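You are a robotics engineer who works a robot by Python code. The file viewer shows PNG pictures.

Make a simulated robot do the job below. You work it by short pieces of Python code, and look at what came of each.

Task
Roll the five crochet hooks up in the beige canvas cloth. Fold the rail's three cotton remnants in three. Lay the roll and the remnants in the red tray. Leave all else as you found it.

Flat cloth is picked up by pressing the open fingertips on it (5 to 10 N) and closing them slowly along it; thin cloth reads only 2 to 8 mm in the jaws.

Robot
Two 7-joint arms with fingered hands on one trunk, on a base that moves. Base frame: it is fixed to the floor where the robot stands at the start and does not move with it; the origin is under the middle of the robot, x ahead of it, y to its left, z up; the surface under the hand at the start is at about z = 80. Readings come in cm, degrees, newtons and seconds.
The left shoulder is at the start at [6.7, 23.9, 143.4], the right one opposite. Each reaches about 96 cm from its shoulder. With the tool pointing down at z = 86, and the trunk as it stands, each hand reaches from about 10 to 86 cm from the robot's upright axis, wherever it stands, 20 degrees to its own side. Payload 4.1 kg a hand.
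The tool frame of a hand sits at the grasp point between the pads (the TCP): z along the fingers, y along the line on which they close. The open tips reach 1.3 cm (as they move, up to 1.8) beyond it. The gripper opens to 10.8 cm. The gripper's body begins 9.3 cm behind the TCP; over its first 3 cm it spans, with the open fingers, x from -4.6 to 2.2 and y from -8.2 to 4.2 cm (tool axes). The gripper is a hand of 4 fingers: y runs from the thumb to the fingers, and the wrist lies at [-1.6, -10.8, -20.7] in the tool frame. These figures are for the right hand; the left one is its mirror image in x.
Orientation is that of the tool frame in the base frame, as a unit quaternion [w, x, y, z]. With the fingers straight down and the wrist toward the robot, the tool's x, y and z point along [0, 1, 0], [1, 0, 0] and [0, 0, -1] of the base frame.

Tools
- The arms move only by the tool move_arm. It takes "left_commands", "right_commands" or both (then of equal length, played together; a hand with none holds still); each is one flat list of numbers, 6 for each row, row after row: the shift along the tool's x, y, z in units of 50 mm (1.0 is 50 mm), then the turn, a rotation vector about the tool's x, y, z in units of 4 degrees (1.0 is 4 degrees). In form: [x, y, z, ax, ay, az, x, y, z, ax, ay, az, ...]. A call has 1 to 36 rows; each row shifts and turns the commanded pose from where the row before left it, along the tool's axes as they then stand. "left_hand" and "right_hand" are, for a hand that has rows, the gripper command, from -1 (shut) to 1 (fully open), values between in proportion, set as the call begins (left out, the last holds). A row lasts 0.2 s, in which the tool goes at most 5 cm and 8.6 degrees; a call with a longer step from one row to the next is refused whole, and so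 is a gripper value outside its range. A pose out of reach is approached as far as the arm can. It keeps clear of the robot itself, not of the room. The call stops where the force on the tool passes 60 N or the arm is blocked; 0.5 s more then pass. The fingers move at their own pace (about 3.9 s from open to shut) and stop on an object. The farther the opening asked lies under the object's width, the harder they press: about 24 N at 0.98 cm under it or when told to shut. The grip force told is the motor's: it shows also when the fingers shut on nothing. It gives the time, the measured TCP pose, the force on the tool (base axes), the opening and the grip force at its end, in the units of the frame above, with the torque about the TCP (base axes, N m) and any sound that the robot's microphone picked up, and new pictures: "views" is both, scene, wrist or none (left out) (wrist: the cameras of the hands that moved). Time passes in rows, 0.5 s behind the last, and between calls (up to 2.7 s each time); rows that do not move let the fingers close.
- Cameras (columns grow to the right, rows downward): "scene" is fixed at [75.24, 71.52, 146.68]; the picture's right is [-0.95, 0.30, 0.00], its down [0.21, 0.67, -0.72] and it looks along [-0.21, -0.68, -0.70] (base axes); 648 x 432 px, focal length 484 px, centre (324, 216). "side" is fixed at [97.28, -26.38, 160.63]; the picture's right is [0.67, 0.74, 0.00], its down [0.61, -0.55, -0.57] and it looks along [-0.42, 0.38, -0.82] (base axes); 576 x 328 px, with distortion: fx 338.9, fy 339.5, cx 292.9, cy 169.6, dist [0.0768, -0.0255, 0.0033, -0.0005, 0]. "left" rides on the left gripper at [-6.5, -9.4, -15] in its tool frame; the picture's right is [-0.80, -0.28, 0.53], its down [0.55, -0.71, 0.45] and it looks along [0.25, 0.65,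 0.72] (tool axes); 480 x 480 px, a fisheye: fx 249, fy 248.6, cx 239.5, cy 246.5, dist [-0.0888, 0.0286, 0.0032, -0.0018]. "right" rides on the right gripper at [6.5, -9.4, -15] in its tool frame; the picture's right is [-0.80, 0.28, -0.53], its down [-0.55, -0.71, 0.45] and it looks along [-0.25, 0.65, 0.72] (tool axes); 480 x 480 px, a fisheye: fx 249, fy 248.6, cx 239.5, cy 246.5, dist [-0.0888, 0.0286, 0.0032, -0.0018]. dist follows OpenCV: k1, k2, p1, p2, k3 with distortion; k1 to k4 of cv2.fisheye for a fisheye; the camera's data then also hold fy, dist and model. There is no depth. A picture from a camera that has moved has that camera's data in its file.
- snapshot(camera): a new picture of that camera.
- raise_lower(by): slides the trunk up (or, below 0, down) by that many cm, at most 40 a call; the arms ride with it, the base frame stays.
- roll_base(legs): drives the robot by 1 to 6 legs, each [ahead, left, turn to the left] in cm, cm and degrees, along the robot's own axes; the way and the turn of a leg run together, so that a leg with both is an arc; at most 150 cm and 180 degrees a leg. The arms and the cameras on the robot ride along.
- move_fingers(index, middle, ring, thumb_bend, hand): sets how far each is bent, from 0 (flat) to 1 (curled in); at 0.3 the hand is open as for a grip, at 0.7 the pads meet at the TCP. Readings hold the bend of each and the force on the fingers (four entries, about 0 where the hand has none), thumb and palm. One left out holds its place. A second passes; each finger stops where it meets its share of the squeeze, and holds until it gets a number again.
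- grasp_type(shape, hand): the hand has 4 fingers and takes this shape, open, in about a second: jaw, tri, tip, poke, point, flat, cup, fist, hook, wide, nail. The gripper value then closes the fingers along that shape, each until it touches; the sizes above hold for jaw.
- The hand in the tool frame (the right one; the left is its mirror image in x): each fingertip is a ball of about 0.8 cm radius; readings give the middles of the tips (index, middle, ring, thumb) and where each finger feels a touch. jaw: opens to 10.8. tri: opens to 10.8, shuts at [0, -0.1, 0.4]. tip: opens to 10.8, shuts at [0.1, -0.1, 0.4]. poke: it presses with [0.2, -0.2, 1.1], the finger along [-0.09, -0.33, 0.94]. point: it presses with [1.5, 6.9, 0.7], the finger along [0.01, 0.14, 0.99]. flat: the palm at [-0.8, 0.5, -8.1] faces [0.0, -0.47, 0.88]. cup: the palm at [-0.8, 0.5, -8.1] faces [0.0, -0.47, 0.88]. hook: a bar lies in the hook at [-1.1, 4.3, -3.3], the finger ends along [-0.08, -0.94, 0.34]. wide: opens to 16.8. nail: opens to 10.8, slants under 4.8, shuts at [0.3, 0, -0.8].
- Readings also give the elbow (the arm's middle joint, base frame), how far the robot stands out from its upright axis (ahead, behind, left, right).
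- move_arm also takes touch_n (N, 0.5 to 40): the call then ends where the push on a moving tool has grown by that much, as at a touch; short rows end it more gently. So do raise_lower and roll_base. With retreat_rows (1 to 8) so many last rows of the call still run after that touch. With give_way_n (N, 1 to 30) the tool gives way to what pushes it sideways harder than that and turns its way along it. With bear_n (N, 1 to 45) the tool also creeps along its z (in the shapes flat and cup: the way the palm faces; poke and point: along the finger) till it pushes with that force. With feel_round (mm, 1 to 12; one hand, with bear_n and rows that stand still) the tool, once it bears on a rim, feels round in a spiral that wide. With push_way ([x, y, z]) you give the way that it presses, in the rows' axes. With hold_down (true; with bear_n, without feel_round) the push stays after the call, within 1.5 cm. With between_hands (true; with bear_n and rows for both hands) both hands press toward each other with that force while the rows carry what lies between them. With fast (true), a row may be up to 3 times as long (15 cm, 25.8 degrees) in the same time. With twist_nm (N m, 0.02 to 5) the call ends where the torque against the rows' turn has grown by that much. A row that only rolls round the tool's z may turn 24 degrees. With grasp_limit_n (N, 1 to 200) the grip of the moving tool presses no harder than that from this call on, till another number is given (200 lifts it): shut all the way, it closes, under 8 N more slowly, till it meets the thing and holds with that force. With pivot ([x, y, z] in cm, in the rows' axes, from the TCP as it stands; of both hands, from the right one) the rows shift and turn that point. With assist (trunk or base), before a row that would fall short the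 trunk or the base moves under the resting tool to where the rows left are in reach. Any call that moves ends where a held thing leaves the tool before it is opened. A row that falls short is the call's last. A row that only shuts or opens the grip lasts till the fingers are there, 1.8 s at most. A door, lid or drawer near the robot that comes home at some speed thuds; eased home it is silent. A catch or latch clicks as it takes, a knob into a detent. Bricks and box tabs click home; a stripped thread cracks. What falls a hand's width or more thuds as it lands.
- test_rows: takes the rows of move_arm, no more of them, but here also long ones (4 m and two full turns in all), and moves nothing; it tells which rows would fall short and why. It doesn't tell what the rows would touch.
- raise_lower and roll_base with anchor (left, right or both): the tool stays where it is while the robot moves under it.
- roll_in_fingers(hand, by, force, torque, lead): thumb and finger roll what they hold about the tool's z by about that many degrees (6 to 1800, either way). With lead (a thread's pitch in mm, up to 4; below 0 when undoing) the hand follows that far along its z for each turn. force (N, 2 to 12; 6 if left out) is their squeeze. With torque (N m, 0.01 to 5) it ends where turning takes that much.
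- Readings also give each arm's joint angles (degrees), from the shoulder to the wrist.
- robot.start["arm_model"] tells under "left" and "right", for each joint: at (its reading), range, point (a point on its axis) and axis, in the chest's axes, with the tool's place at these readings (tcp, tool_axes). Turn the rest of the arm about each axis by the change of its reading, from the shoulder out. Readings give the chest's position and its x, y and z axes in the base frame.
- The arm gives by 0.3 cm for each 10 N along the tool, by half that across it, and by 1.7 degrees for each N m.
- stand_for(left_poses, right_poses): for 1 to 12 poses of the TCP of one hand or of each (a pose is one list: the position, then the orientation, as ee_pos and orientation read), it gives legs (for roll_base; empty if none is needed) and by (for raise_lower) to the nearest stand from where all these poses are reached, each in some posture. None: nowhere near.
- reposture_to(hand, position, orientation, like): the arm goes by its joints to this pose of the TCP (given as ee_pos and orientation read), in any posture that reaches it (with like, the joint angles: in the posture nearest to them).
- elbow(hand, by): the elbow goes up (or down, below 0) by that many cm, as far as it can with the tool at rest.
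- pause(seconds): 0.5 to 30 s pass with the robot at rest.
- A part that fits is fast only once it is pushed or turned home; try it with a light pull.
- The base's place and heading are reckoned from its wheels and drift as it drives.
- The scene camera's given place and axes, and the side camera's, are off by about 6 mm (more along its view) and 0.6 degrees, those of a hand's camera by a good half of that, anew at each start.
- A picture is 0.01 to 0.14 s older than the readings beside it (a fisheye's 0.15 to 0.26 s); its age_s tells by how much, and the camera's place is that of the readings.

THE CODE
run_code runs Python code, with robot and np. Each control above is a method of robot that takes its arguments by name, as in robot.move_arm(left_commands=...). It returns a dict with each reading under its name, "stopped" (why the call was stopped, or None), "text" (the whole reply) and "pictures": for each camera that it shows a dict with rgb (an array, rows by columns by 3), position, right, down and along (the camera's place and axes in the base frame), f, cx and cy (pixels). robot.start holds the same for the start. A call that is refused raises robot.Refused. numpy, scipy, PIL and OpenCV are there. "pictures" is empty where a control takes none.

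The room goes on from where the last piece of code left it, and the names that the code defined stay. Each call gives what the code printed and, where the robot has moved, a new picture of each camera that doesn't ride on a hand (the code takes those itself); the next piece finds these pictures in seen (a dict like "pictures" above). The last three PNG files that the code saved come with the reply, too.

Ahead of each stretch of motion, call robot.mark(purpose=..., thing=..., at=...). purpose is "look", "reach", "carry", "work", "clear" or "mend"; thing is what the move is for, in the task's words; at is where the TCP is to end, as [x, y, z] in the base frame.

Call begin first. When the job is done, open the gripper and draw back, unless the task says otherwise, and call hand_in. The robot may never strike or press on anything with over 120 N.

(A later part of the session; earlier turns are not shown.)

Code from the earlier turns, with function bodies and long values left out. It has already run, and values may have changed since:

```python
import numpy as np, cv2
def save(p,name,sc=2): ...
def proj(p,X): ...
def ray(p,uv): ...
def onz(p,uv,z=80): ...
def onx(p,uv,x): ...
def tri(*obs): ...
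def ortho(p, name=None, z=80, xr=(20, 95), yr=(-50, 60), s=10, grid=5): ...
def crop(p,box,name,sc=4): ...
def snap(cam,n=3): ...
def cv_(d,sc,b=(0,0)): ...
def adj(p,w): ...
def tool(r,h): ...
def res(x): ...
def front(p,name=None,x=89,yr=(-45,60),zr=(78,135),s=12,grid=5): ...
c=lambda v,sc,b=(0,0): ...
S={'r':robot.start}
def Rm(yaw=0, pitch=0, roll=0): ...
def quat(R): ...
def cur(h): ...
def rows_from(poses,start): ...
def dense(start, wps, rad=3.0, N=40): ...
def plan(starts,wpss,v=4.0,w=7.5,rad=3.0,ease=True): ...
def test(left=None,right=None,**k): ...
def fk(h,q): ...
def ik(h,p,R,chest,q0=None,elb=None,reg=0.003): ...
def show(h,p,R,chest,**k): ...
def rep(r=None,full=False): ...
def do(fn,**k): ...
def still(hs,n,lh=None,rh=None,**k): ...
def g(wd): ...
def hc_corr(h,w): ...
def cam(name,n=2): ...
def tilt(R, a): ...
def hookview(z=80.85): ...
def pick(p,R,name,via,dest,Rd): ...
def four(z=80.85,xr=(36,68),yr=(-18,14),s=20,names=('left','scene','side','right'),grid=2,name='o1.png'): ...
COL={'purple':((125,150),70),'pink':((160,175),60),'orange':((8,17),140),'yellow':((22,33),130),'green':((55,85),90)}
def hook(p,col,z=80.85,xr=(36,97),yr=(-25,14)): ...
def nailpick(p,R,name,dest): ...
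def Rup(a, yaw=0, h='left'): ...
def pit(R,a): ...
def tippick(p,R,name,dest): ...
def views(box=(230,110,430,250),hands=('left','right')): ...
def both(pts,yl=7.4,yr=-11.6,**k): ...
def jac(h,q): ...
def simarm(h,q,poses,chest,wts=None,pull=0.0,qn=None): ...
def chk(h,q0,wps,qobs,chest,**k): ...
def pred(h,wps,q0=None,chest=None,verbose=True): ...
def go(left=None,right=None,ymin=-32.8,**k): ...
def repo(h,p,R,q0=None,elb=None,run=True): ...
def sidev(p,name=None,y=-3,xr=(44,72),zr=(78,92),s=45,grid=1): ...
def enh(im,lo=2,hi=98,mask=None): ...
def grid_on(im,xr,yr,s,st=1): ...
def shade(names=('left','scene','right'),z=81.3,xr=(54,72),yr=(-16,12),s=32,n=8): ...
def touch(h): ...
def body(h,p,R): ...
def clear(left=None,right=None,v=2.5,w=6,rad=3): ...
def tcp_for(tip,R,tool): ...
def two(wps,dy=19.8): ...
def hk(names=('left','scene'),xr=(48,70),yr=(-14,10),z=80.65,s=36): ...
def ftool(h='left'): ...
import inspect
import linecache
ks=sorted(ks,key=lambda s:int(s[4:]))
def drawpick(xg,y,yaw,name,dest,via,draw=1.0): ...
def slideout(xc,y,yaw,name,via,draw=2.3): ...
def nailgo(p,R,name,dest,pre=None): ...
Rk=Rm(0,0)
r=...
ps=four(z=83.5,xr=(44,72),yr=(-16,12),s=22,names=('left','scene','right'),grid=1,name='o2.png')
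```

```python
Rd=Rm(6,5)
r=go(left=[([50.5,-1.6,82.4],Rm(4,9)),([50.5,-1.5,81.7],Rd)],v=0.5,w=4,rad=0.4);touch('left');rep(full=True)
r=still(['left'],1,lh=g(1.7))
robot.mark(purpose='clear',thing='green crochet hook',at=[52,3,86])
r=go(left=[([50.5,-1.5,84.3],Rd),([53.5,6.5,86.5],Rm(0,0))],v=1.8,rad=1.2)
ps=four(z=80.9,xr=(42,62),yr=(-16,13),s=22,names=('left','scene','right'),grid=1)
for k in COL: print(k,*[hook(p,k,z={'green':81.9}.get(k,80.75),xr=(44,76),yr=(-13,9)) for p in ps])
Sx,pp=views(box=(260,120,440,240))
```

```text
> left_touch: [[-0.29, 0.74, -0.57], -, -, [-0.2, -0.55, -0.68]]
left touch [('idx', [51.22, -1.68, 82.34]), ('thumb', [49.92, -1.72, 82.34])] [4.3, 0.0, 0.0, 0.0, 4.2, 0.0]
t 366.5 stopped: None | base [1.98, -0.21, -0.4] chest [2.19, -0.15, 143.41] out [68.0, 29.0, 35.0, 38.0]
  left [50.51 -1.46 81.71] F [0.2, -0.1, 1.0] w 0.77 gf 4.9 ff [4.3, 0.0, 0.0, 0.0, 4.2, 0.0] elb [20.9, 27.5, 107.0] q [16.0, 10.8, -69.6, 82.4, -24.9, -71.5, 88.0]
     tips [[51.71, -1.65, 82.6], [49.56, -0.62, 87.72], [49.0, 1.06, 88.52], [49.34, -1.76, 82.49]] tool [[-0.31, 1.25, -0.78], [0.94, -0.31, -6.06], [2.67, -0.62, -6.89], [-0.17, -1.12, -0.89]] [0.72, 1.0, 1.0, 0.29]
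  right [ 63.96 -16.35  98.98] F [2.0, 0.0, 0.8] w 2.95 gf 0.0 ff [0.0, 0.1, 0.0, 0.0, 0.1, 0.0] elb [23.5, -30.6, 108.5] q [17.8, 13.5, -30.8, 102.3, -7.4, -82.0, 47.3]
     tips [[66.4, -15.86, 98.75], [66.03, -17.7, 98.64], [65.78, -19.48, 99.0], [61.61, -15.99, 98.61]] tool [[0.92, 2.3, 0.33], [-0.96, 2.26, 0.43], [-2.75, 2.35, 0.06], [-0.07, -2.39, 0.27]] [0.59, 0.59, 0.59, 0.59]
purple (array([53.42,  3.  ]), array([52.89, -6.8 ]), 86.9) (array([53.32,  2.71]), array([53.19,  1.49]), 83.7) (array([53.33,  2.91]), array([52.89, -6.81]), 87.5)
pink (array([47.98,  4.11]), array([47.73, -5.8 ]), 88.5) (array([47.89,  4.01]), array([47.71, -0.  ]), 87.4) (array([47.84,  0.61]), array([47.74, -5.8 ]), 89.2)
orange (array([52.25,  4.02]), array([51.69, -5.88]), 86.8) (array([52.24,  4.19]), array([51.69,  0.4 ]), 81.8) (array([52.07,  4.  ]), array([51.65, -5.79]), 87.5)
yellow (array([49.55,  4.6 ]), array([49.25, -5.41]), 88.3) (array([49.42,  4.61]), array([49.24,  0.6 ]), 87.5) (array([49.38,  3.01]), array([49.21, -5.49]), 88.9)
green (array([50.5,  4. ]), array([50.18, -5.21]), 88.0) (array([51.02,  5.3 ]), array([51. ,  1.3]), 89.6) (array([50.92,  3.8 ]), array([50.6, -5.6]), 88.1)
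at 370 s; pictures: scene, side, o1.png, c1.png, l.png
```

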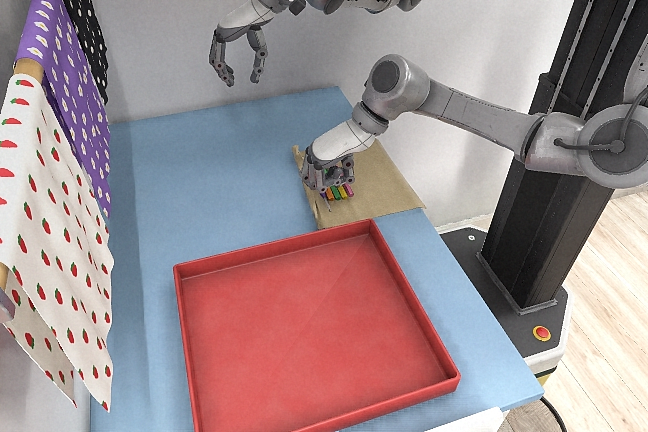

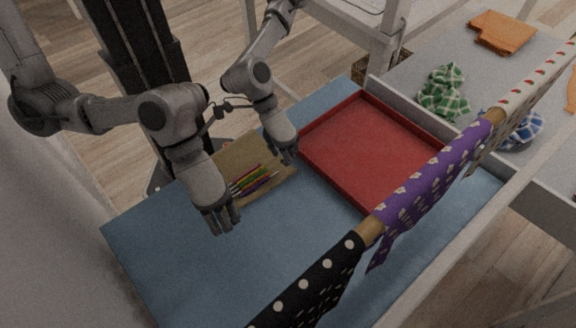

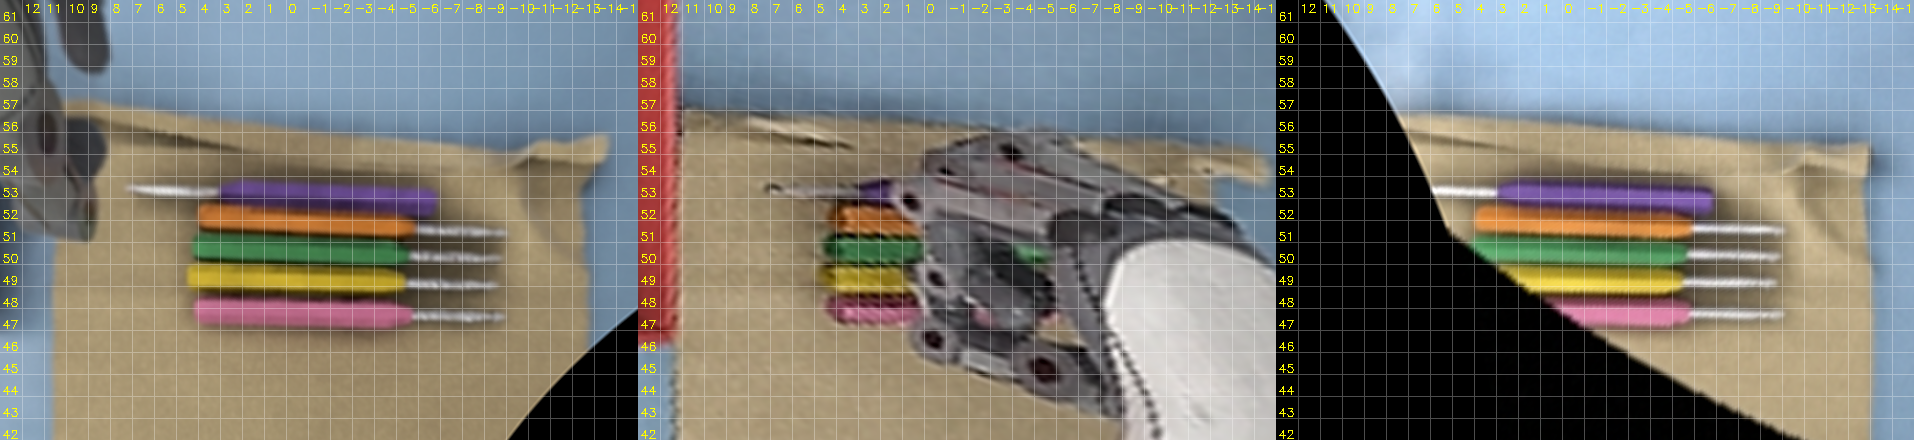

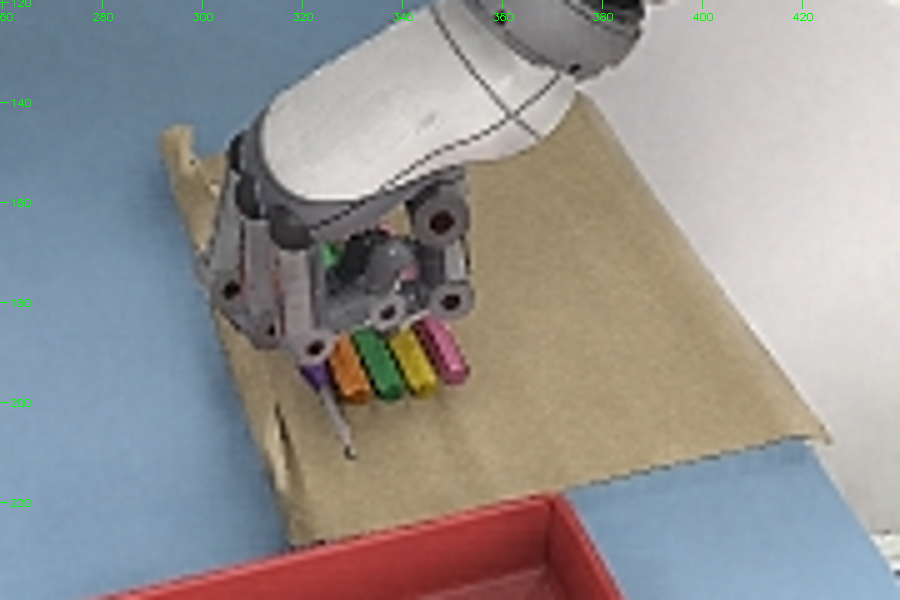

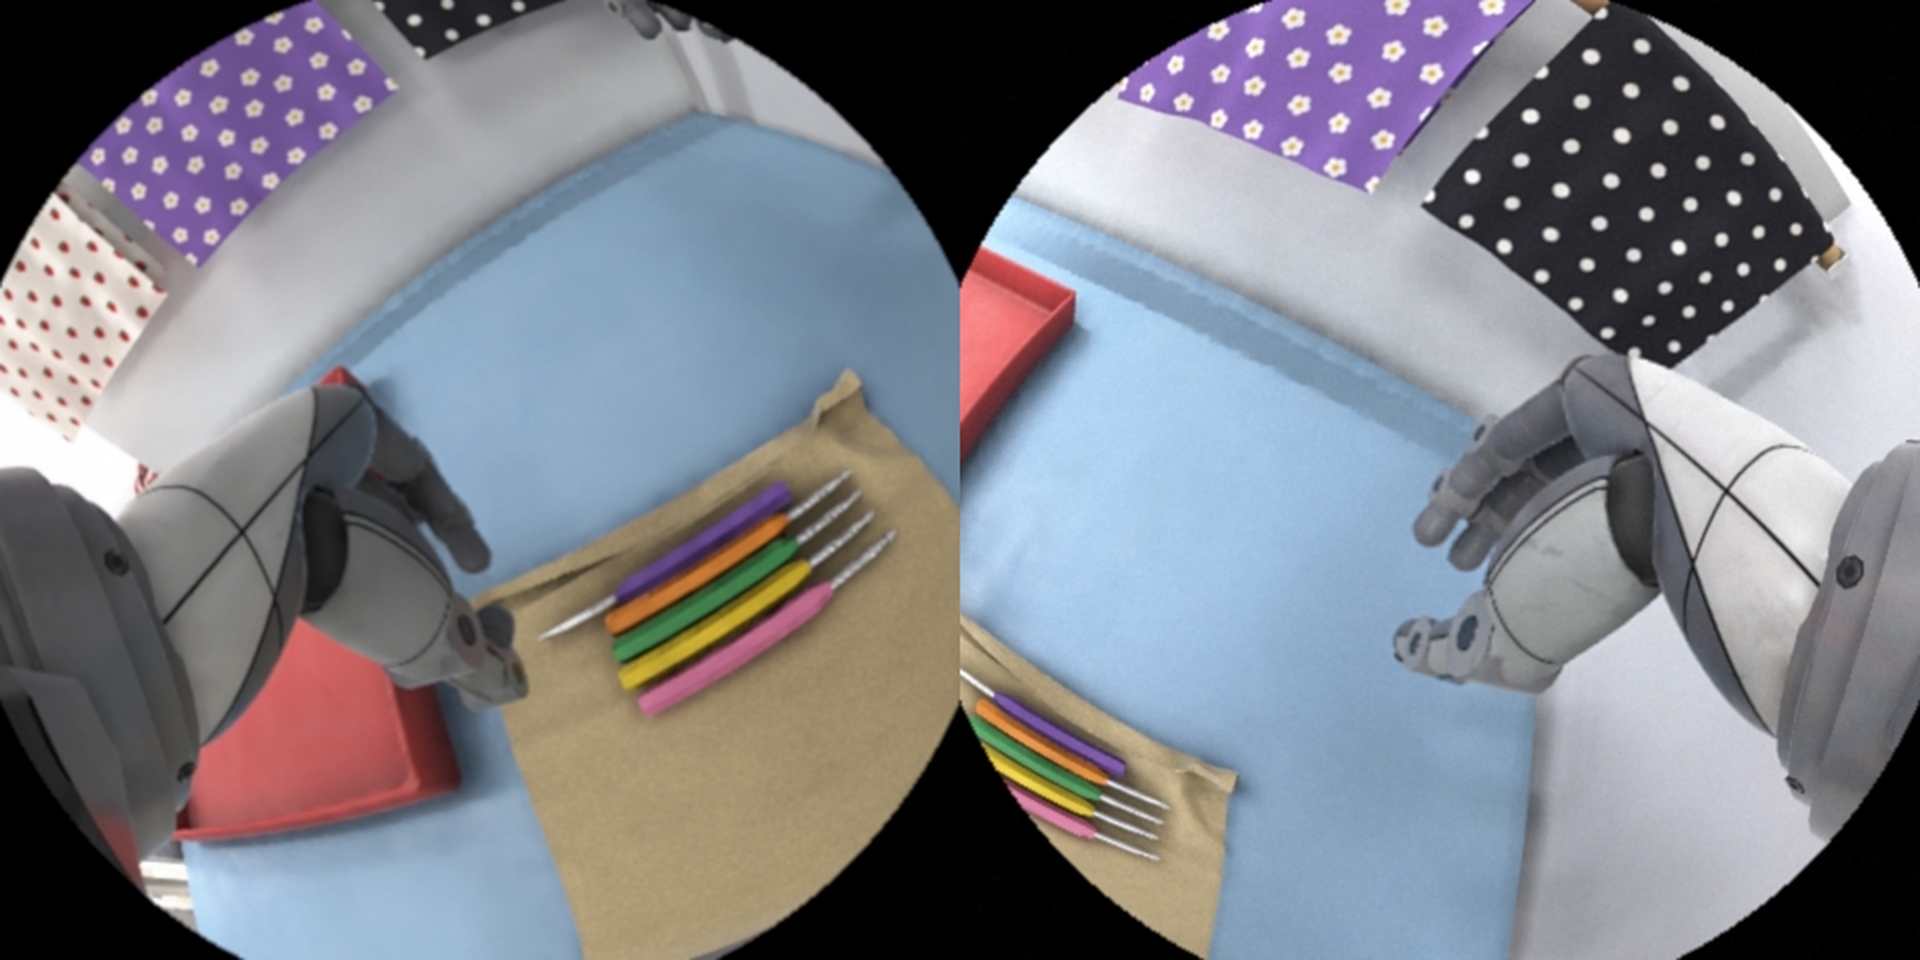

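```python
rep(full=True)
L=cam('left',6);Rr=cam('right',6);Sx=cam('scene',6)
crop(L,(225,170,455,330),'c1.png',7)
crop(Rr,(0,290,160,430),'c2.png',9)
crop(Sx,(280,135,360,235),'c3.png',11)
```

```text
t 370.1 stopped: None | base [1.98, -0.21, -0.4] chest [2.19, -0.07, 143.34] out [68.0, 29.0, 44.0, 38.0]
  left [53.54  6.55 86.58] F [2.0, 2.3, -1.3] w 1.76 gf 0.1 ff [0.0, 0.0, 0.0, 0.0, 0.0, 0.0] elb [23.3, 35.9, 109.7] q [18.9, 24.0, -64.4, 98.2, -8.9, -71.4, 74.8]
     tips [[55.11, 6.31, 87.39], [53.15, 7.37, 91.67], [52.84, 9.28, 92.53], [51.93, 6.4, 87.5]] tool [[-0.24, 1.57, -0.81], [0.8, -0.38, -5.09], [2.7, -0.7, -5.96], [-0.16, -1.61, -0.92]] [0.71, 0.93, 0.95, 0.3]
  right [ 63.96 -16.3   99.  ] F [2.2, -0.4, 0.2] w 2.95 gf 0.1 ff [0.0, 0.1, 0.1, 0.2, 0.0, 0.1] elb [23.5, -30.6, 108.4] q [17.8, 13.5, -30.8, 102.4, -7.4, -82.2, 47.3]
     tips [[66.4, -15.81, 98.77], [66.03, -17.65, 98.66], [65.78, -19.43, 99.02], [61.61, -15.94, 98.63]] tool [[0.92, 2.3, 0.33], [-0.96, 2.26, 0.43], [-2.75, 2.35, 0.06], [-0.07, -2.39, 0.27]] [0.59, 0.59, 0.59, 0.59]
at 370 s; pictures: c1.png, c2.png, c3.png
```

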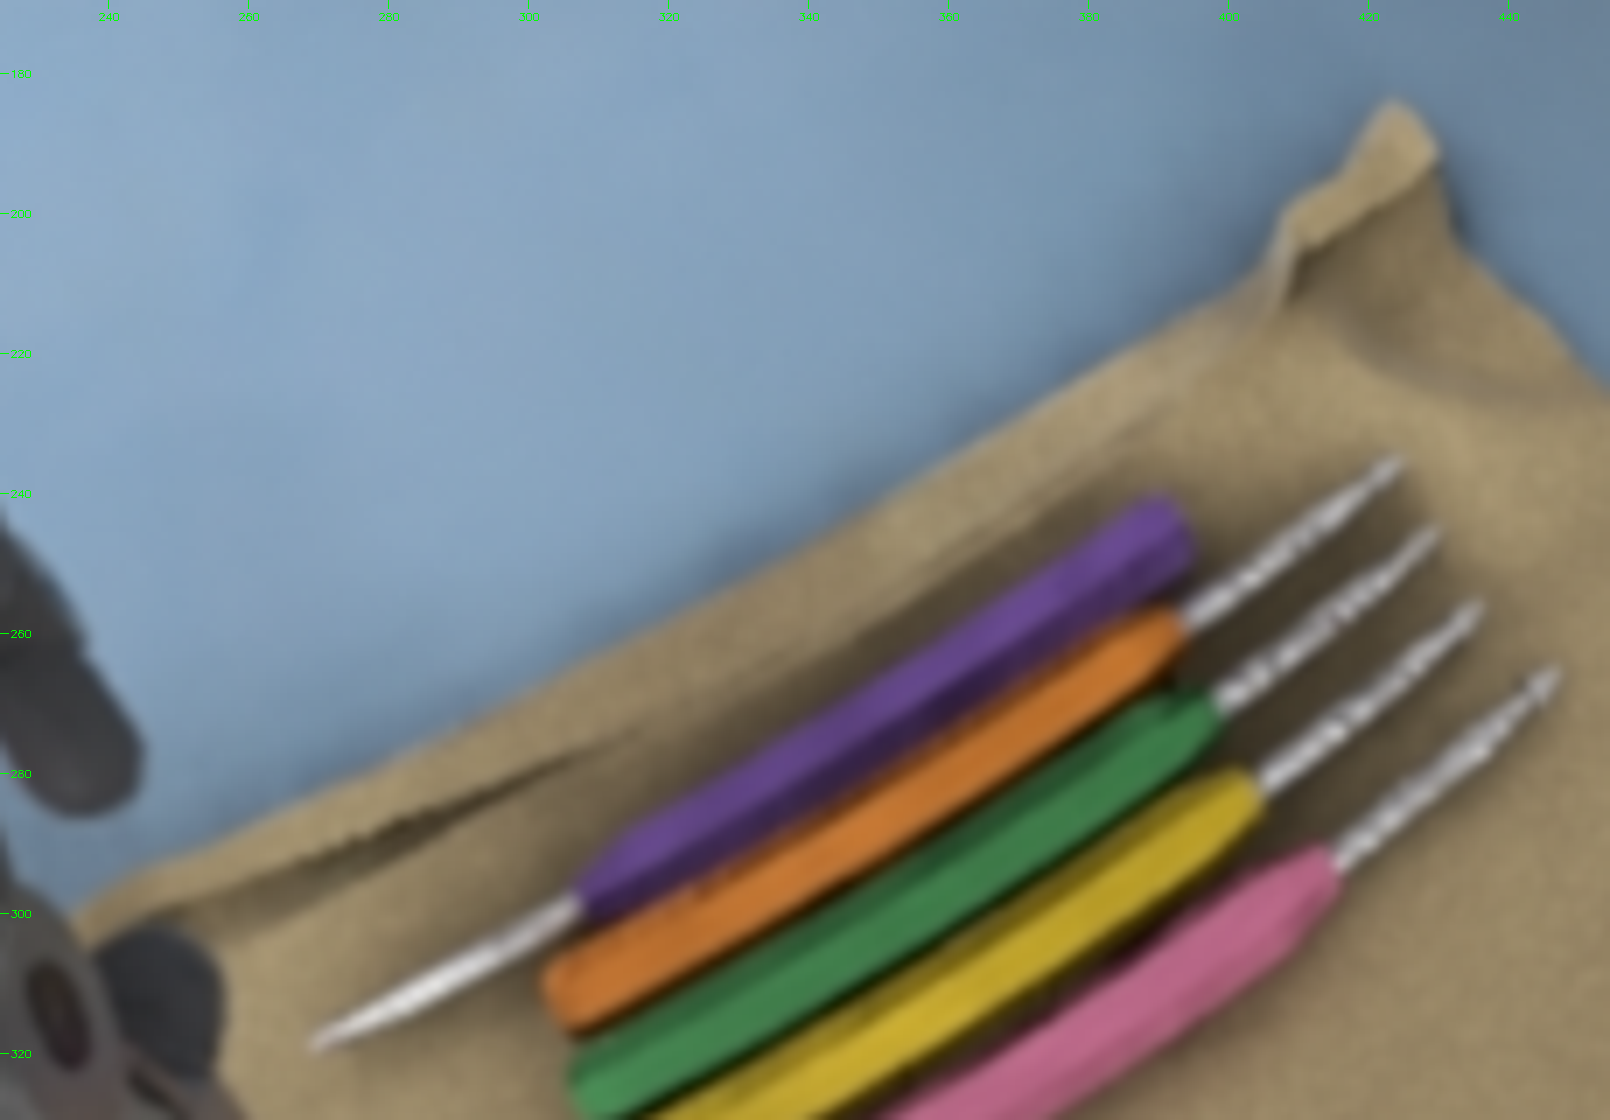

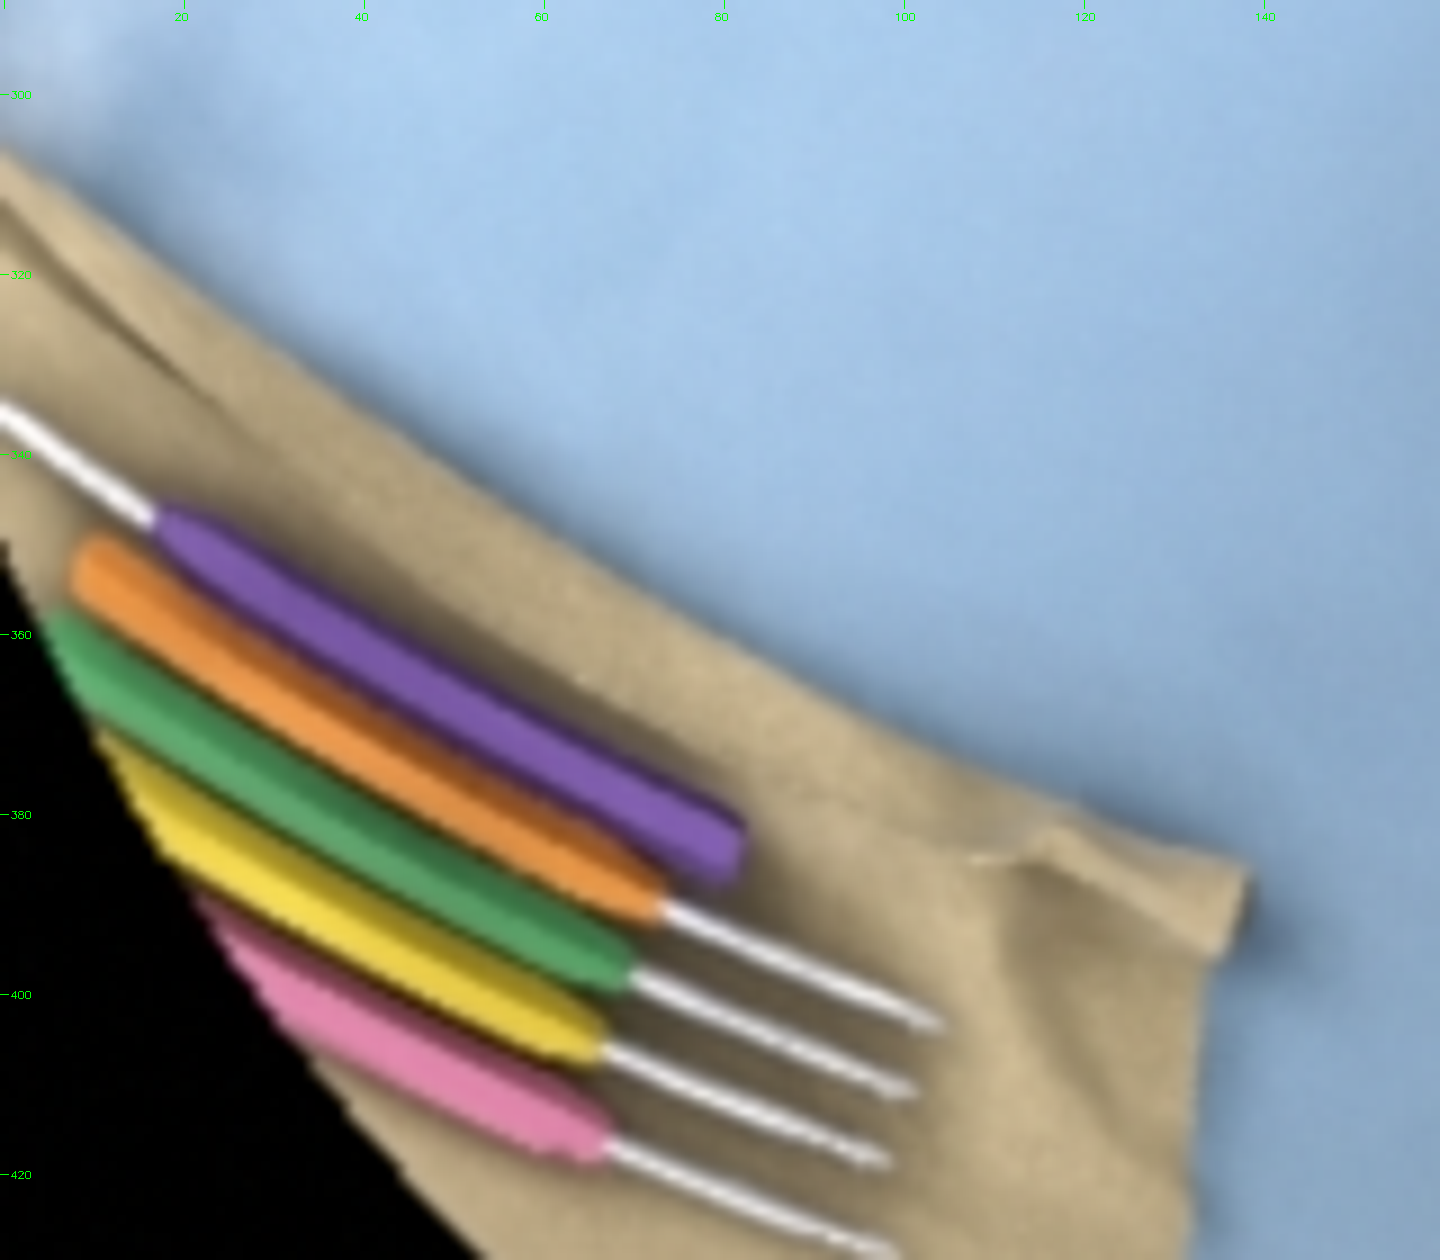

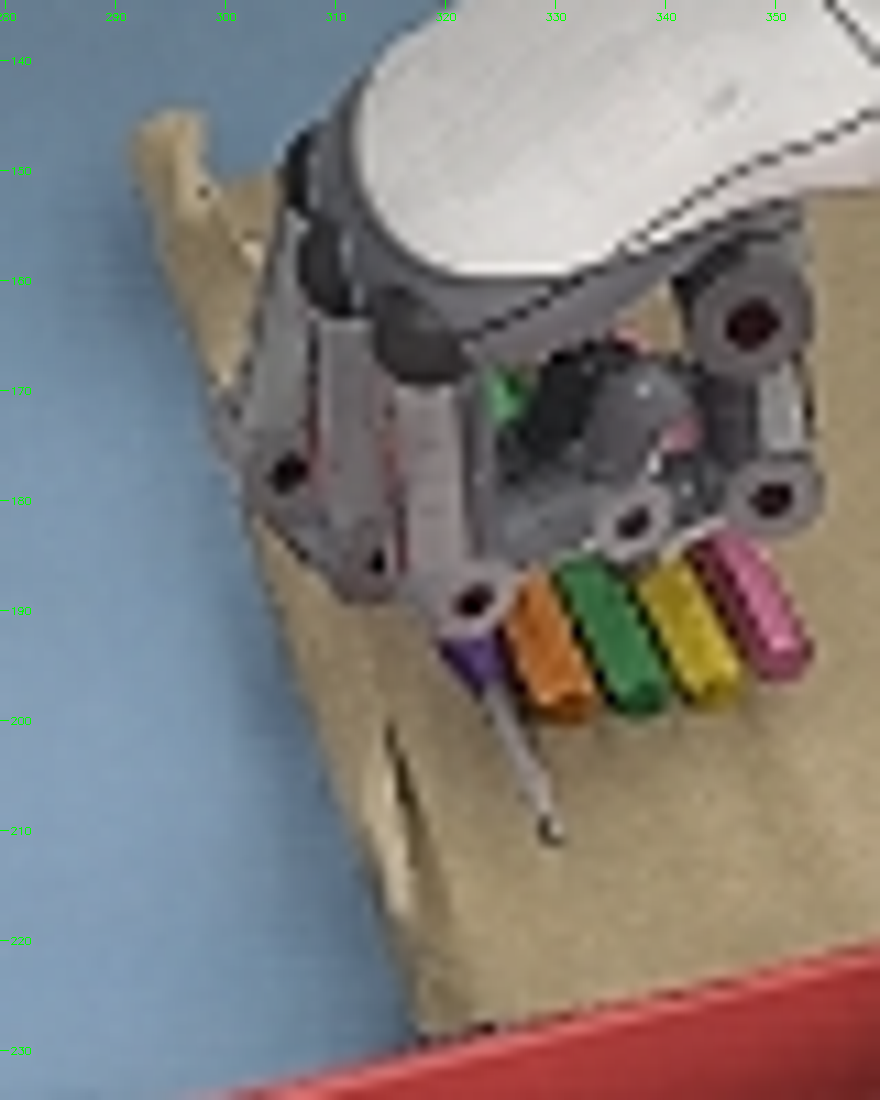

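```python
for nm,a,b in(('corner edge',(430,191),(135,396)),('corner apex',(424,184),(138,386)),('kink',(410,205),(115,385)),('kink top',(409,199),(116,381)),('foot',(432,204),(134,397)),('side',(449,220),(132,420)),('pink tip',(446.5,266),(104,430.5)),('orange tip',(425,235),(104.5,403.5)),('slit end',(316,274),(27,338))):
    print(nm,tri((L,a),(Rr,b)))
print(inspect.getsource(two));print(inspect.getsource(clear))
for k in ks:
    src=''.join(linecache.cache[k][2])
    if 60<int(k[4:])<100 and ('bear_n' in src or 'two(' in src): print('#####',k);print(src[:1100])
```

```text
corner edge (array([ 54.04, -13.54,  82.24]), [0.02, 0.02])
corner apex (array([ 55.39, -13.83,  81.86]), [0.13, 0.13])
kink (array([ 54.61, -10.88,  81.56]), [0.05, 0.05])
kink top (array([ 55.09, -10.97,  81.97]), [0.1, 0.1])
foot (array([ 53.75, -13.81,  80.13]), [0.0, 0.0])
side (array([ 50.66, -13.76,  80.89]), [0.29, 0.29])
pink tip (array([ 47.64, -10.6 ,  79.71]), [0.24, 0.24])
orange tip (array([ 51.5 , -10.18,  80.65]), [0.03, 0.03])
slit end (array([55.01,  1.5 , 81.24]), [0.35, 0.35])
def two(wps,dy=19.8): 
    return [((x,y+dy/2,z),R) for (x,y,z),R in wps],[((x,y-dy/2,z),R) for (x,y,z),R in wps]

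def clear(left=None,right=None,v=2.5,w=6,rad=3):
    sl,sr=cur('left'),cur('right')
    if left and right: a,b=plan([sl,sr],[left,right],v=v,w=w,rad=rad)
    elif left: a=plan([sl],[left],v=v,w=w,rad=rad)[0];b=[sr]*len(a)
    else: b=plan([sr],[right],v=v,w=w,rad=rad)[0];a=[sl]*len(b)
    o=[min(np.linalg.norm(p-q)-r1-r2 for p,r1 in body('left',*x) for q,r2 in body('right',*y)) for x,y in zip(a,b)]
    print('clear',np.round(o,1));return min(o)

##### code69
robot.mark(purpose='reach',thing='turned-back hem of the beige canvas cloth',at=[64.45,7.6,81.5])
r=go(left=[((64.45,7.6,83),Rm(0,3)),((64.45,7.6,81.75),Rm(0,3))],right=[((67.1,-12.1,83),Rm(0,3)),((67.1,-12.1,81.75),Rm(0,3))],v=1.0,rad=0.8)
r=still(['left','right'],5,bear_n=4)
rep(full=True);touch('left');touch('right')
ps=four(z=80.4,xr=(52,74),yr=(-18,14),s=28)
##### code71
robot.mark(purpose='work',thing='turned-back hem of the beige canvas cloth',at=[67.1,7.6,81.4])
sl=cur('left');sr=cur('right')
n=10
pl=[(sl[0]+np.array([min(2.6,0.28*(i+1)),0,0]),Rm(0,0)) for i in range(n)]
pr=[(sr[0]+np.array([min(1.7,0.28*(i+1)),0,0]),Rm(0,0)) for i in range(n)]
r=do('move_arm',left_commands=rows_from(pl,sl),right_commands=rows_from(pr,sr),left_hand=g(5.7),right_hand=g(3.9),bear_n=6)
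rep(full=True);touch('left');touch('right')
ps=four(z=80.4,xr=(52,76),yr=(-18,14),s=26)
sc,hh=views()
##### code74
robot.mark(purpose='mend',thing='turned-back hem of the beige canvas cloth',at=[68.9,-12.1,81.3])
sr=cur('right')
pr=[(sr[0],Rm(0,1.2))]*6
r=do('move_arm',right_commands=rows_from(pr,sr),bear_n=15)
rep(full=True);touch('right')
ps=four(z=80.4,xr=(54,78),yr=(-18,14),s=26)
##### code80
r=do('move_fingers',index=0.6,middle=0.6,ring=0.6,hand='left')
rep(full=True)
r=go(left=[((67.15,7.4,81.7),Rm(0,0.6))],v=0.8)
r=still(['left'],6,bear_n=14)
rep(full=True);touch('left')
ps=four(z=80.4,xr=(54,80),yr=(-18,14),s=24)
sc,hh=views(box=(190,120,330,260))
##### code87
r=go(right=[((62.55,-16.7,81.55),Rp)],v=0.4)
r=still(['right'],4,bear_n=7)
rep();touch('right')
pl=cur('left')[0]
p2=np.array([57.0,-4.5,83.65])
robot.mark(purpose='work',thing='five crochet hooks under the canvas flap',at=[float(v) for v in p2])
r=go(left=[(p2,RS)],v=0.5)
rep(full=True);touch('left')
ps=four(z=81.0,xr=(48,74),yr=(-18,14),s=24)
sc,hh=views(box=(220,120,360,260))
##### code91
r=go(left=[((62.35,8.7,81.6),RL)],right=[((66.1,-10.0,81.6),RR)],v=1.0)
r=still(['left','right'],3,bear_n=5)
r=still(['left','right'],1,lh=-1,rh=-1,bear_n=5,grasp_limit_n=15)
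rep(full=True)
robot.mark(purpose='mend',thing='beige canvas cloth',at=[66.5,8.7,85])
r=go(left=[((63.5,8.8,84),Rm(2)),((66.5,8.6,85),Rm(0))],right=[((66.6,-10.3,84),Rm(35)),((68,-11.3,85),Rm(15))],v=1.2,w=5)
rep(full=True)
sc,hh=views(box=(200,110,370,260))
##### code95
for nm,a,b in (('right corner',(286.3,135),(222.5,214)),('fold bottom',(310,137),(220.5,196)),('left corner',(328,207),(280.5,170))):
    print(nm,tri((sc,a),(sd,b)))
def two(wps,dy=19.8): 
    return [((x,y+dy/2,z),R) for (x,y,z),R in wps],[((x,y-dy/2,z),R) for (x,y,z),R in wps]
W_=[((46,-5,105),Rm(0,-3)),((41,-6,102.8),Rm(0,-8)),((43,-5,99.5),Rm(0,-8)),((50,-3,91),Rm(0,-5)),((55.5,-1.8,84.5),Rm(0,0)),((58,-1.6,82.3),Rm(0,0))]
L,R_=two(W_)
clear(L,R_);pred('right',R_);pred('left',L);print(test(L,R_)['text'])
at 370 s; pictures: none, as the robot has not moved
```

```python
am=robot.start['arm_model']['left']
print(am if not isinstance(am,dict) else {k:am[k] for k in am})
ch=np.array(S['r']['chest position'],float)
for h in('left',):
  for sg in(-1,1):
    for pt in(0,-15,-30):
        q=np.array(S['r'][h+'_joint angles'],float);out=[]
        for yw in range(0,181,20):
            q,e,pts=ik(h,np.array([50,-5,83.]),Rm(sg*yw,pt*min(1,yw/60)),ch,q0=q)
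            out.append(round(float(e),1))
        print(h,sg,pt,out,q.round(0))
```

```text
{'at': [-6.99, 13.22, -19.95, 125.36, -3.46, -79.69, 22.37], 'range': [[-66.0, 170.0], [-23.0, 147.0], [-147.0, 147.0], [2.0, 144.0], [-164.0, 164.0], [-115.0, 115.0], [-172.0, 172.0]], 'point': [[6.67, 16.6, 0.04], [6.41, 23.95, 0.05], [5.04, 26.55, -11.05], [4.8, 31.67, -37.54], [14.99, 27.76, -36.06], [35.66, 25.38, -25.39], [38.99, 25.38, -29.77]], 'axis': [[0.0007, -0.9554, -0.2953], [0.9928, 0.0359, -0.114], [0.1192, -0.2263, 0.9667], [-0.3304, -0.9272, -0.1763], [-0.8326, 0.3743, -0.4083], [-0.3029, -0.9248, -0.23], [-0.6053, 0.0003, 0.796]], 'slides': [False, False, False, False, False, False, False], 'tcp': [46.57, 23.76, -46.04], 'tool_axes': [[0.0, 1.0, -0.0003], [1.0, 0.0, 0.0044], [0.0044, -0.0003, -1.0]]}
left -1 0 [0.0, 0.0, 0.0, 0.0, 0.0, 0.0, 0.0, 0.0, 0.0, 0.0] [  66.   -8. -145.   20.  -17.   78.   23.]
left -1 -15 [0.0, 0.0, 0.0, 0.0, 0.0, 0.0, 0.0, 0.0, 0.0, 0.0] [  62.    7.  -97.   71.   90.  -67. -106.]
left -1 -30 [0.0, 0.0, 0.0, 0.0, 0.0, 0.0, 0.0, 0.0, 0.0, 0.0] [  60.   11. -102.   84.   67.  -62.  -87.]
left 1 0 [0.0, 0.0, 0.0, 0.0, 0.0, 0.0, 1.2, 6.1, 10.1, 11.7] [  72.  -21.  145.   30. -108.  -81.  170.]
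left 1 -15 [0.0, 0.0, 0.0, 0.0, 0.0, 0.0, 0.0, 3.8, 10.0, 16.2] [  23.  -21.    5.   62.   -6. -104.  170.]
left 1 -30 [0.0, 0.0, 0.0, 0.0, 0.0, 0.0, 0.0, 1.5, 8.5, 15.5] [  4. -21.  -9.  83.  -7. -93. 170.]
at 370 s; pictures: none, as the robot has not moved
```

```python
for nm,a in(('purple',(269,319)),('orange',(425,235)),('green',(430,245)),('yellow',(436,255.5)),('pink',(446.5,266))): print(nm,onz(L,a,80.66).round(2))
print(tri((L,(269,319)),(Sx,(329.7,210.5))))
Rq=Rm(-2,-3)
robot.mark(purpose='reach',thing='purple crochet hook',at=[49.8,8.7,81.8])
r=go(left=[([50.5,8.6,85],Rm(-1,-2)),([49.8,8.9,83.2],Rq)],lh=g(6.2),v=0.7,rad=1,hold=1);rep(full=True)
L2=cam('left',2);save(L2['rgb'],'l.png',2)
```

```text
purple [53.57  7.38 80.66]
orange [ 51.48 -10.21  80.66]
green [50.35 -9.92 80.66]
yellow [49.14 -9.73 80.66]
pink [47.64 -9.97 80.66]
(array([53.44,  7.21, 81.09]), [0.07, 0.07])
t 372.6 stopped: None | base [1.98, -0.21, -0.4] chest [2.19, -0.08, 143.35] out [68.0, 29.0, 46.0, 38.0]
  left [49.82  8.92 83.11] F [1.5, 1.1, -1.7] w 6.14 gf 0.1 ff [0.0, 0.0, 0.0, 0.0, 0.0, 0.1] elb [20.9, 38.2, 109.7] q [15.5, 27.2, -66.3, 98.5, -8.4, -67.7, 74.6]
     tips [[53.67, 8.77, 83.04], [49.74, 9.7, 88.22], [49.54, 11.6, 89.11], [45.88, 9.46, 83.59]] tool [[-0.01, 3.85, -0.14], [0.8, -0.38, -5.09], [2.7, -0.7, -5.96], [0.4, -3.98, -0.26]] [0.49, 0.93, 0.95, 0.41]
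  right [ 63.97 -16.3   98.98] F [2.2, -1.4, 0.9] w 2.95 gf 0.2 ff [0.0, 0.1, 0.0, 0.0, 0.0, 0.0] elb [23.6, -30.6, 108.4] q [17.8, 13.5, -30.8, 102.3, -7.4, -82.1, 47.3]
     tips [[66.41, -15.81, 98.75], [66.04, -17.65, 98.64], [65.79, -19.43, 99.0], [61.62, -15.94, 98.61]] tool [[0.92, 2.3, 0.33], [-0.96, 2.26, 0.43], [-2.75, 2.35, 0.06], [-0.07, -2.39, 0.27]] [0.59, 0.59, 0.59, 0.59]
at 373 s; pictures: scene, side, l.png
```

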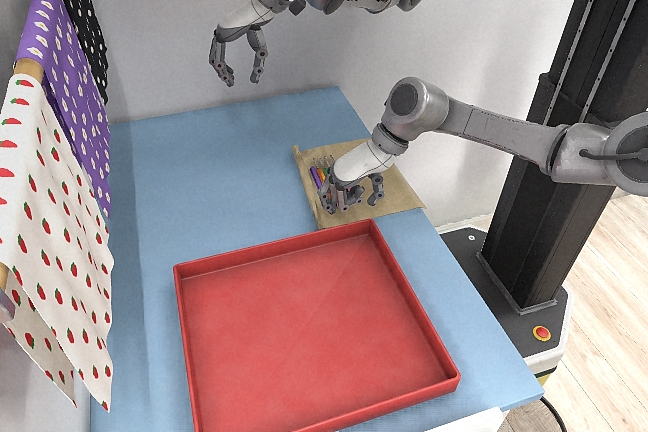

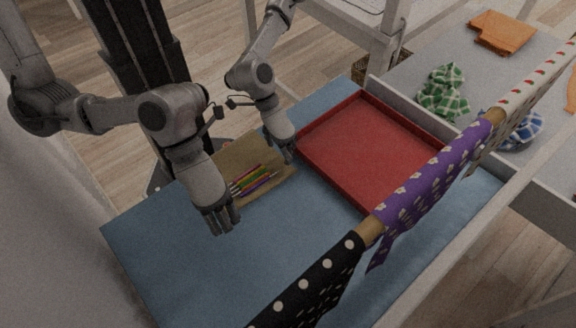

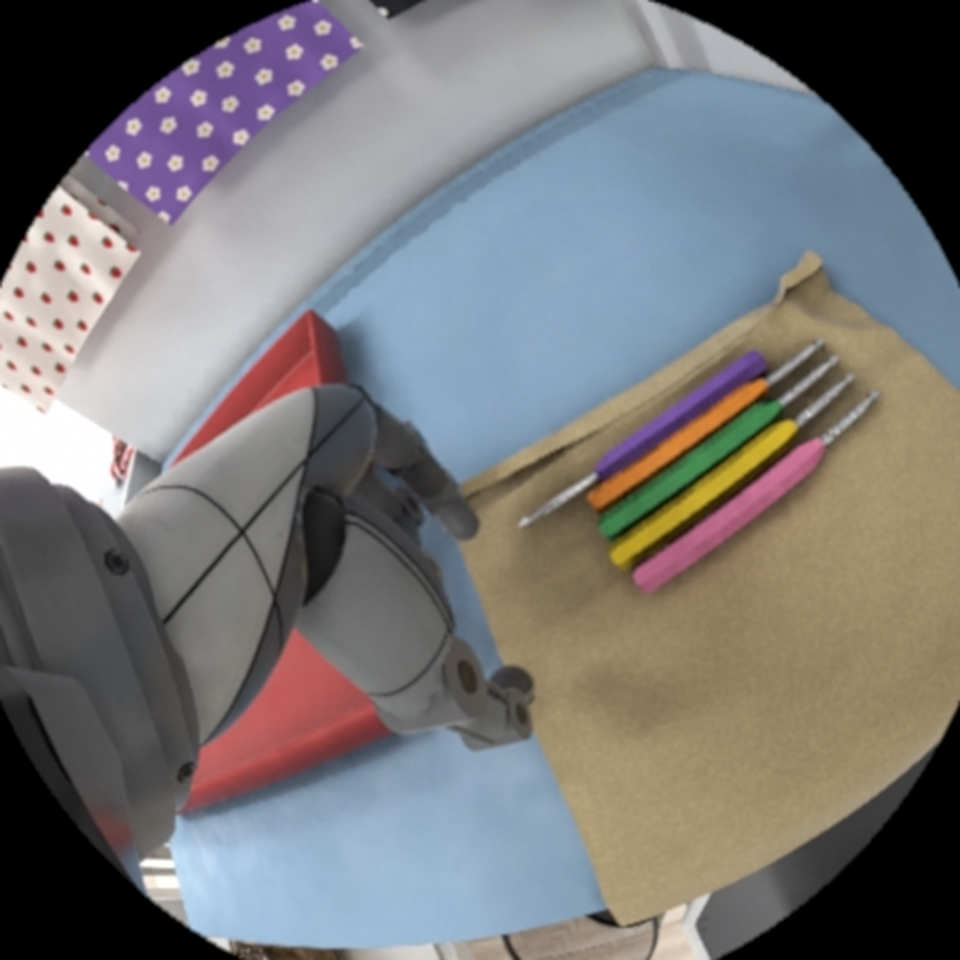

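```python
print(tri((L,(269,319)),(Sx,(329.7,210.5)),(L2,(260.5,262.3))))
it=[-0.01,3.85,-0.14]
P=lambda x,y,z:(tcp_for([x,y,z],Rq,it),Rq)
robot.mark(purpose='work',thing='purple crochet hook',at=P(53.55,3.75,81.2)[0].round(1).tolist())
r=go(left=[P(53.52,8.7,81.2),P(53.55,3.75,81.2)],v=0.8,rad=0.3);rep(full=True);touch('left')
ps=four(z=80.7,xr=(42,62),yr=(-16,13),s=22,names=('left','scene','right'),grid=1)
for k in COL: print(k,*[hook(p,k,z=80.7,xr=(44,76),yr=(-14,10)) for p in (ps[0],ps[2])])
```

```text
(array([53.38,  7.13, 80.96]), [0.15, 0.11, 0.16])
t 375.1 stopped: None | base [1.98, -0.21, -0.4] chest [2.19, -0.1, 143.36] out [68.0, 29.0, 41.0, 38.0]
  left [49.7   3.89 81.31] F [1.1, 0.5, -0.2] w 6.14 gf 0.0 ff [0.0, 0.1, 0.1, 0.0, 0.0, 0.0] elb [21.6, 33.6, 108.4] q [16.6, 20.1, -68.0, 91.4, -11.0, -67.8, 76.2]
     tips [[53.55, 3.74, 81.24], [49.62, 4.67, 86.42], [49.42, 6.57, 87.31], [45.76, 4.43, 81.79]] tool [[-0.01, 3.85, -0.14], [0.8, -0.38, -5.09], [2.7, -0.7, -5.96], [0.4, -3.98, -0.26]] [0.49, 0.93, 0.95, 0.41]
  right [ 63.96 -16.32  98.98] F [2.1, -1.3, 1.0] w 2.95 gf 0.0 ff [0.0, 0.0, 0.0, 0.0, 0.0, 0.1] elb [23.6, -30.6, 108.4] q [17.8, 13.5, -30.8, 102.3, -7.4, -82.1, 47.3]
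     tips [[66.4, -15.83, 98.75], [66.03, -17.67, 98.64], [65.78, -19.45, 99.0], [61.61, -15.96, 98.61]] tool [[0.92, 2.3, 0.33], [-0.96, 2.26, 0.43], [-2.75, 2.35, 0.06], [-0.07, -2.39, 0.27]] [0.59, 0.59, 0.59, 0.59]
left touch [] [0.0, 0.1, 0.1, 0.0, 0.0, 0.0]
purple (array([53.28, -1.1 ]), array([ 52.42, -10.98]), 85.1) (array([53.2 , -0.92]), array([ 52.48, -10.7 ]), 85.8)
pink (array([47.9 ,  4.01]), array([47.7, -5.9]), 88.9) (array([47.85,  0.81]), array([47.7 , -5.79]), 88.7)
orange (array([51.68, -5.99]), array([52.27,  3.91]), 86.6) (array([51.61, -5.79]), array([52.17,  4.  ]), 86.7)
yellow (array([49.46,  4.4 ]), array([49.27, -5.7 ]), 88.9) (array([49.38,  2.91]), array([49.17, -5.49]), 88.5)
green (array([50.8,  4.1]), array([50.49, -5.71]), 88.2) (array([50.68,  4.2 ]), array([50.39, -5.5 ]), 88.3)
at 375 s; pictures: scene, side, o1.png
```

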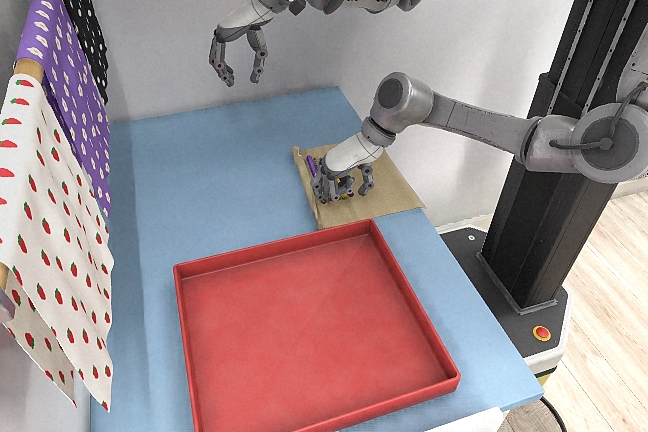

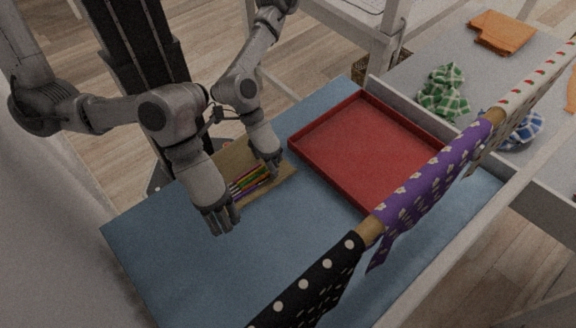

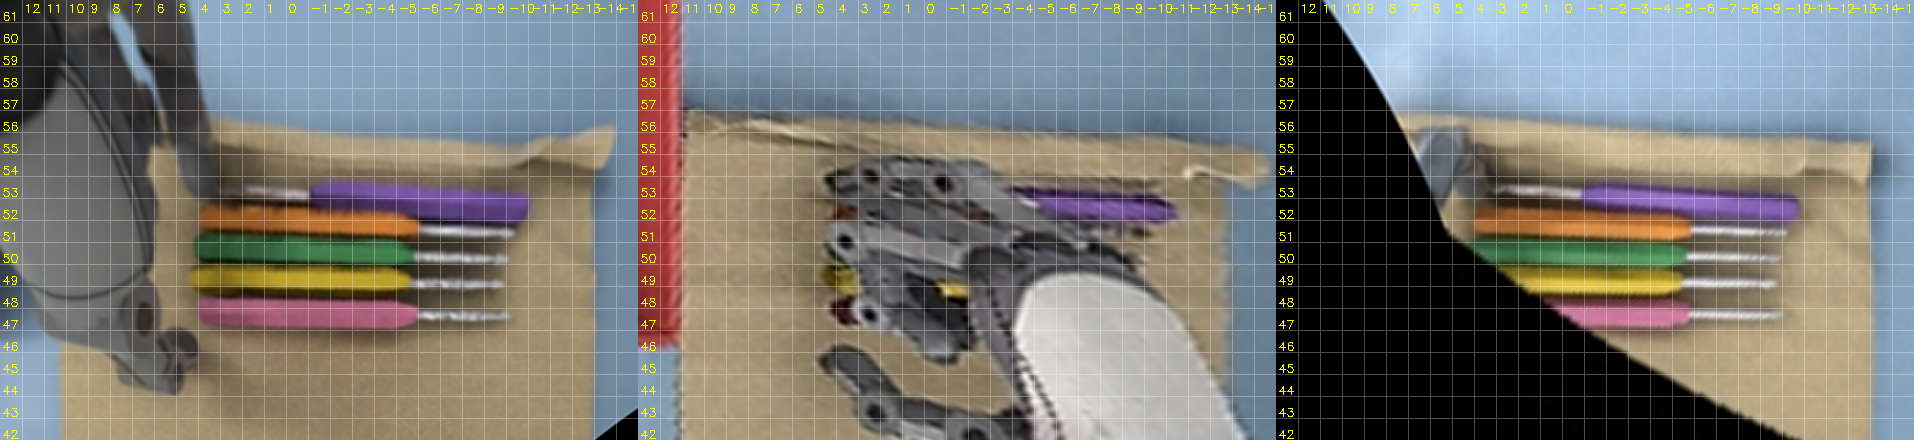

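```python
robot.mark(purpose='work',thing='yellow, green and orange crochet hooks',at=P(51.35,-6.7,81.2)[0].round(1).tolist())
w1=[P(53.55,3.9,83.6),P(49.6,-9.5,83.6),P(49.14,-11.1,82.4),P(49.14,-11.0,81.2)]
clear(w1,None)
r=go(left=w1,v=2.2,rad=1.0)
r=go(left=[P(49.2,-6.65,81.2),P(49.14,-10.9,81.3),P(50.35,-11.1,81.2),P(50.45,-6.65,81.2)],v=0.9,rad=0.25,ease=False);touch('left')
ps=four(z=80.7,xr=(42,62),yr=(-16,13),s=22,names=('left','scene','right'),grid=1)
for k in COL: print(k,*[hook(p,k,z=80.7,xr=(44,76),yr=(-14,10)) for p in (ps[1],ps[2])])
```

```text
clear [15.4 14.3 13.6 13.1 12.9 13.  13.3 13.8 14.5]
left touch [] [0.1, 0.0, 0.1, 0.0, 0.1, 0.0]
purple (array([52.99, -1.31]), array([ 52.31, -11.22]), 86.1) (array([53.15, -1.09]), array([ 52.41, -10.72]), 85.6)
pink (array([47.74, -6.3 ]), array([47.8,  4. ]), 89.6) (array([48.23,  0.79]), array([48.04, -0.06]), 77.2)
orange (array([52.  ,  4.21]), array([51.24, -6.29]), 85.8) (array([51.99,  3.91]), array([51.51, -5.51]), 87.1)
yellow (array([49.28,  8.2 ]), array([49.21, -2.3 ]), 89.6) (array([49.37,  2.9 ]), array([49.39, -1.3 ]), 90.2)
green (array([50.67,  8.2 ]), array([50.31, -1.8 ]), 87.9) (array([50.69,  4.61]), array([50.45, -1.31]), 87.6)
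at 381 s; pictures: scene, side, o1.png
```

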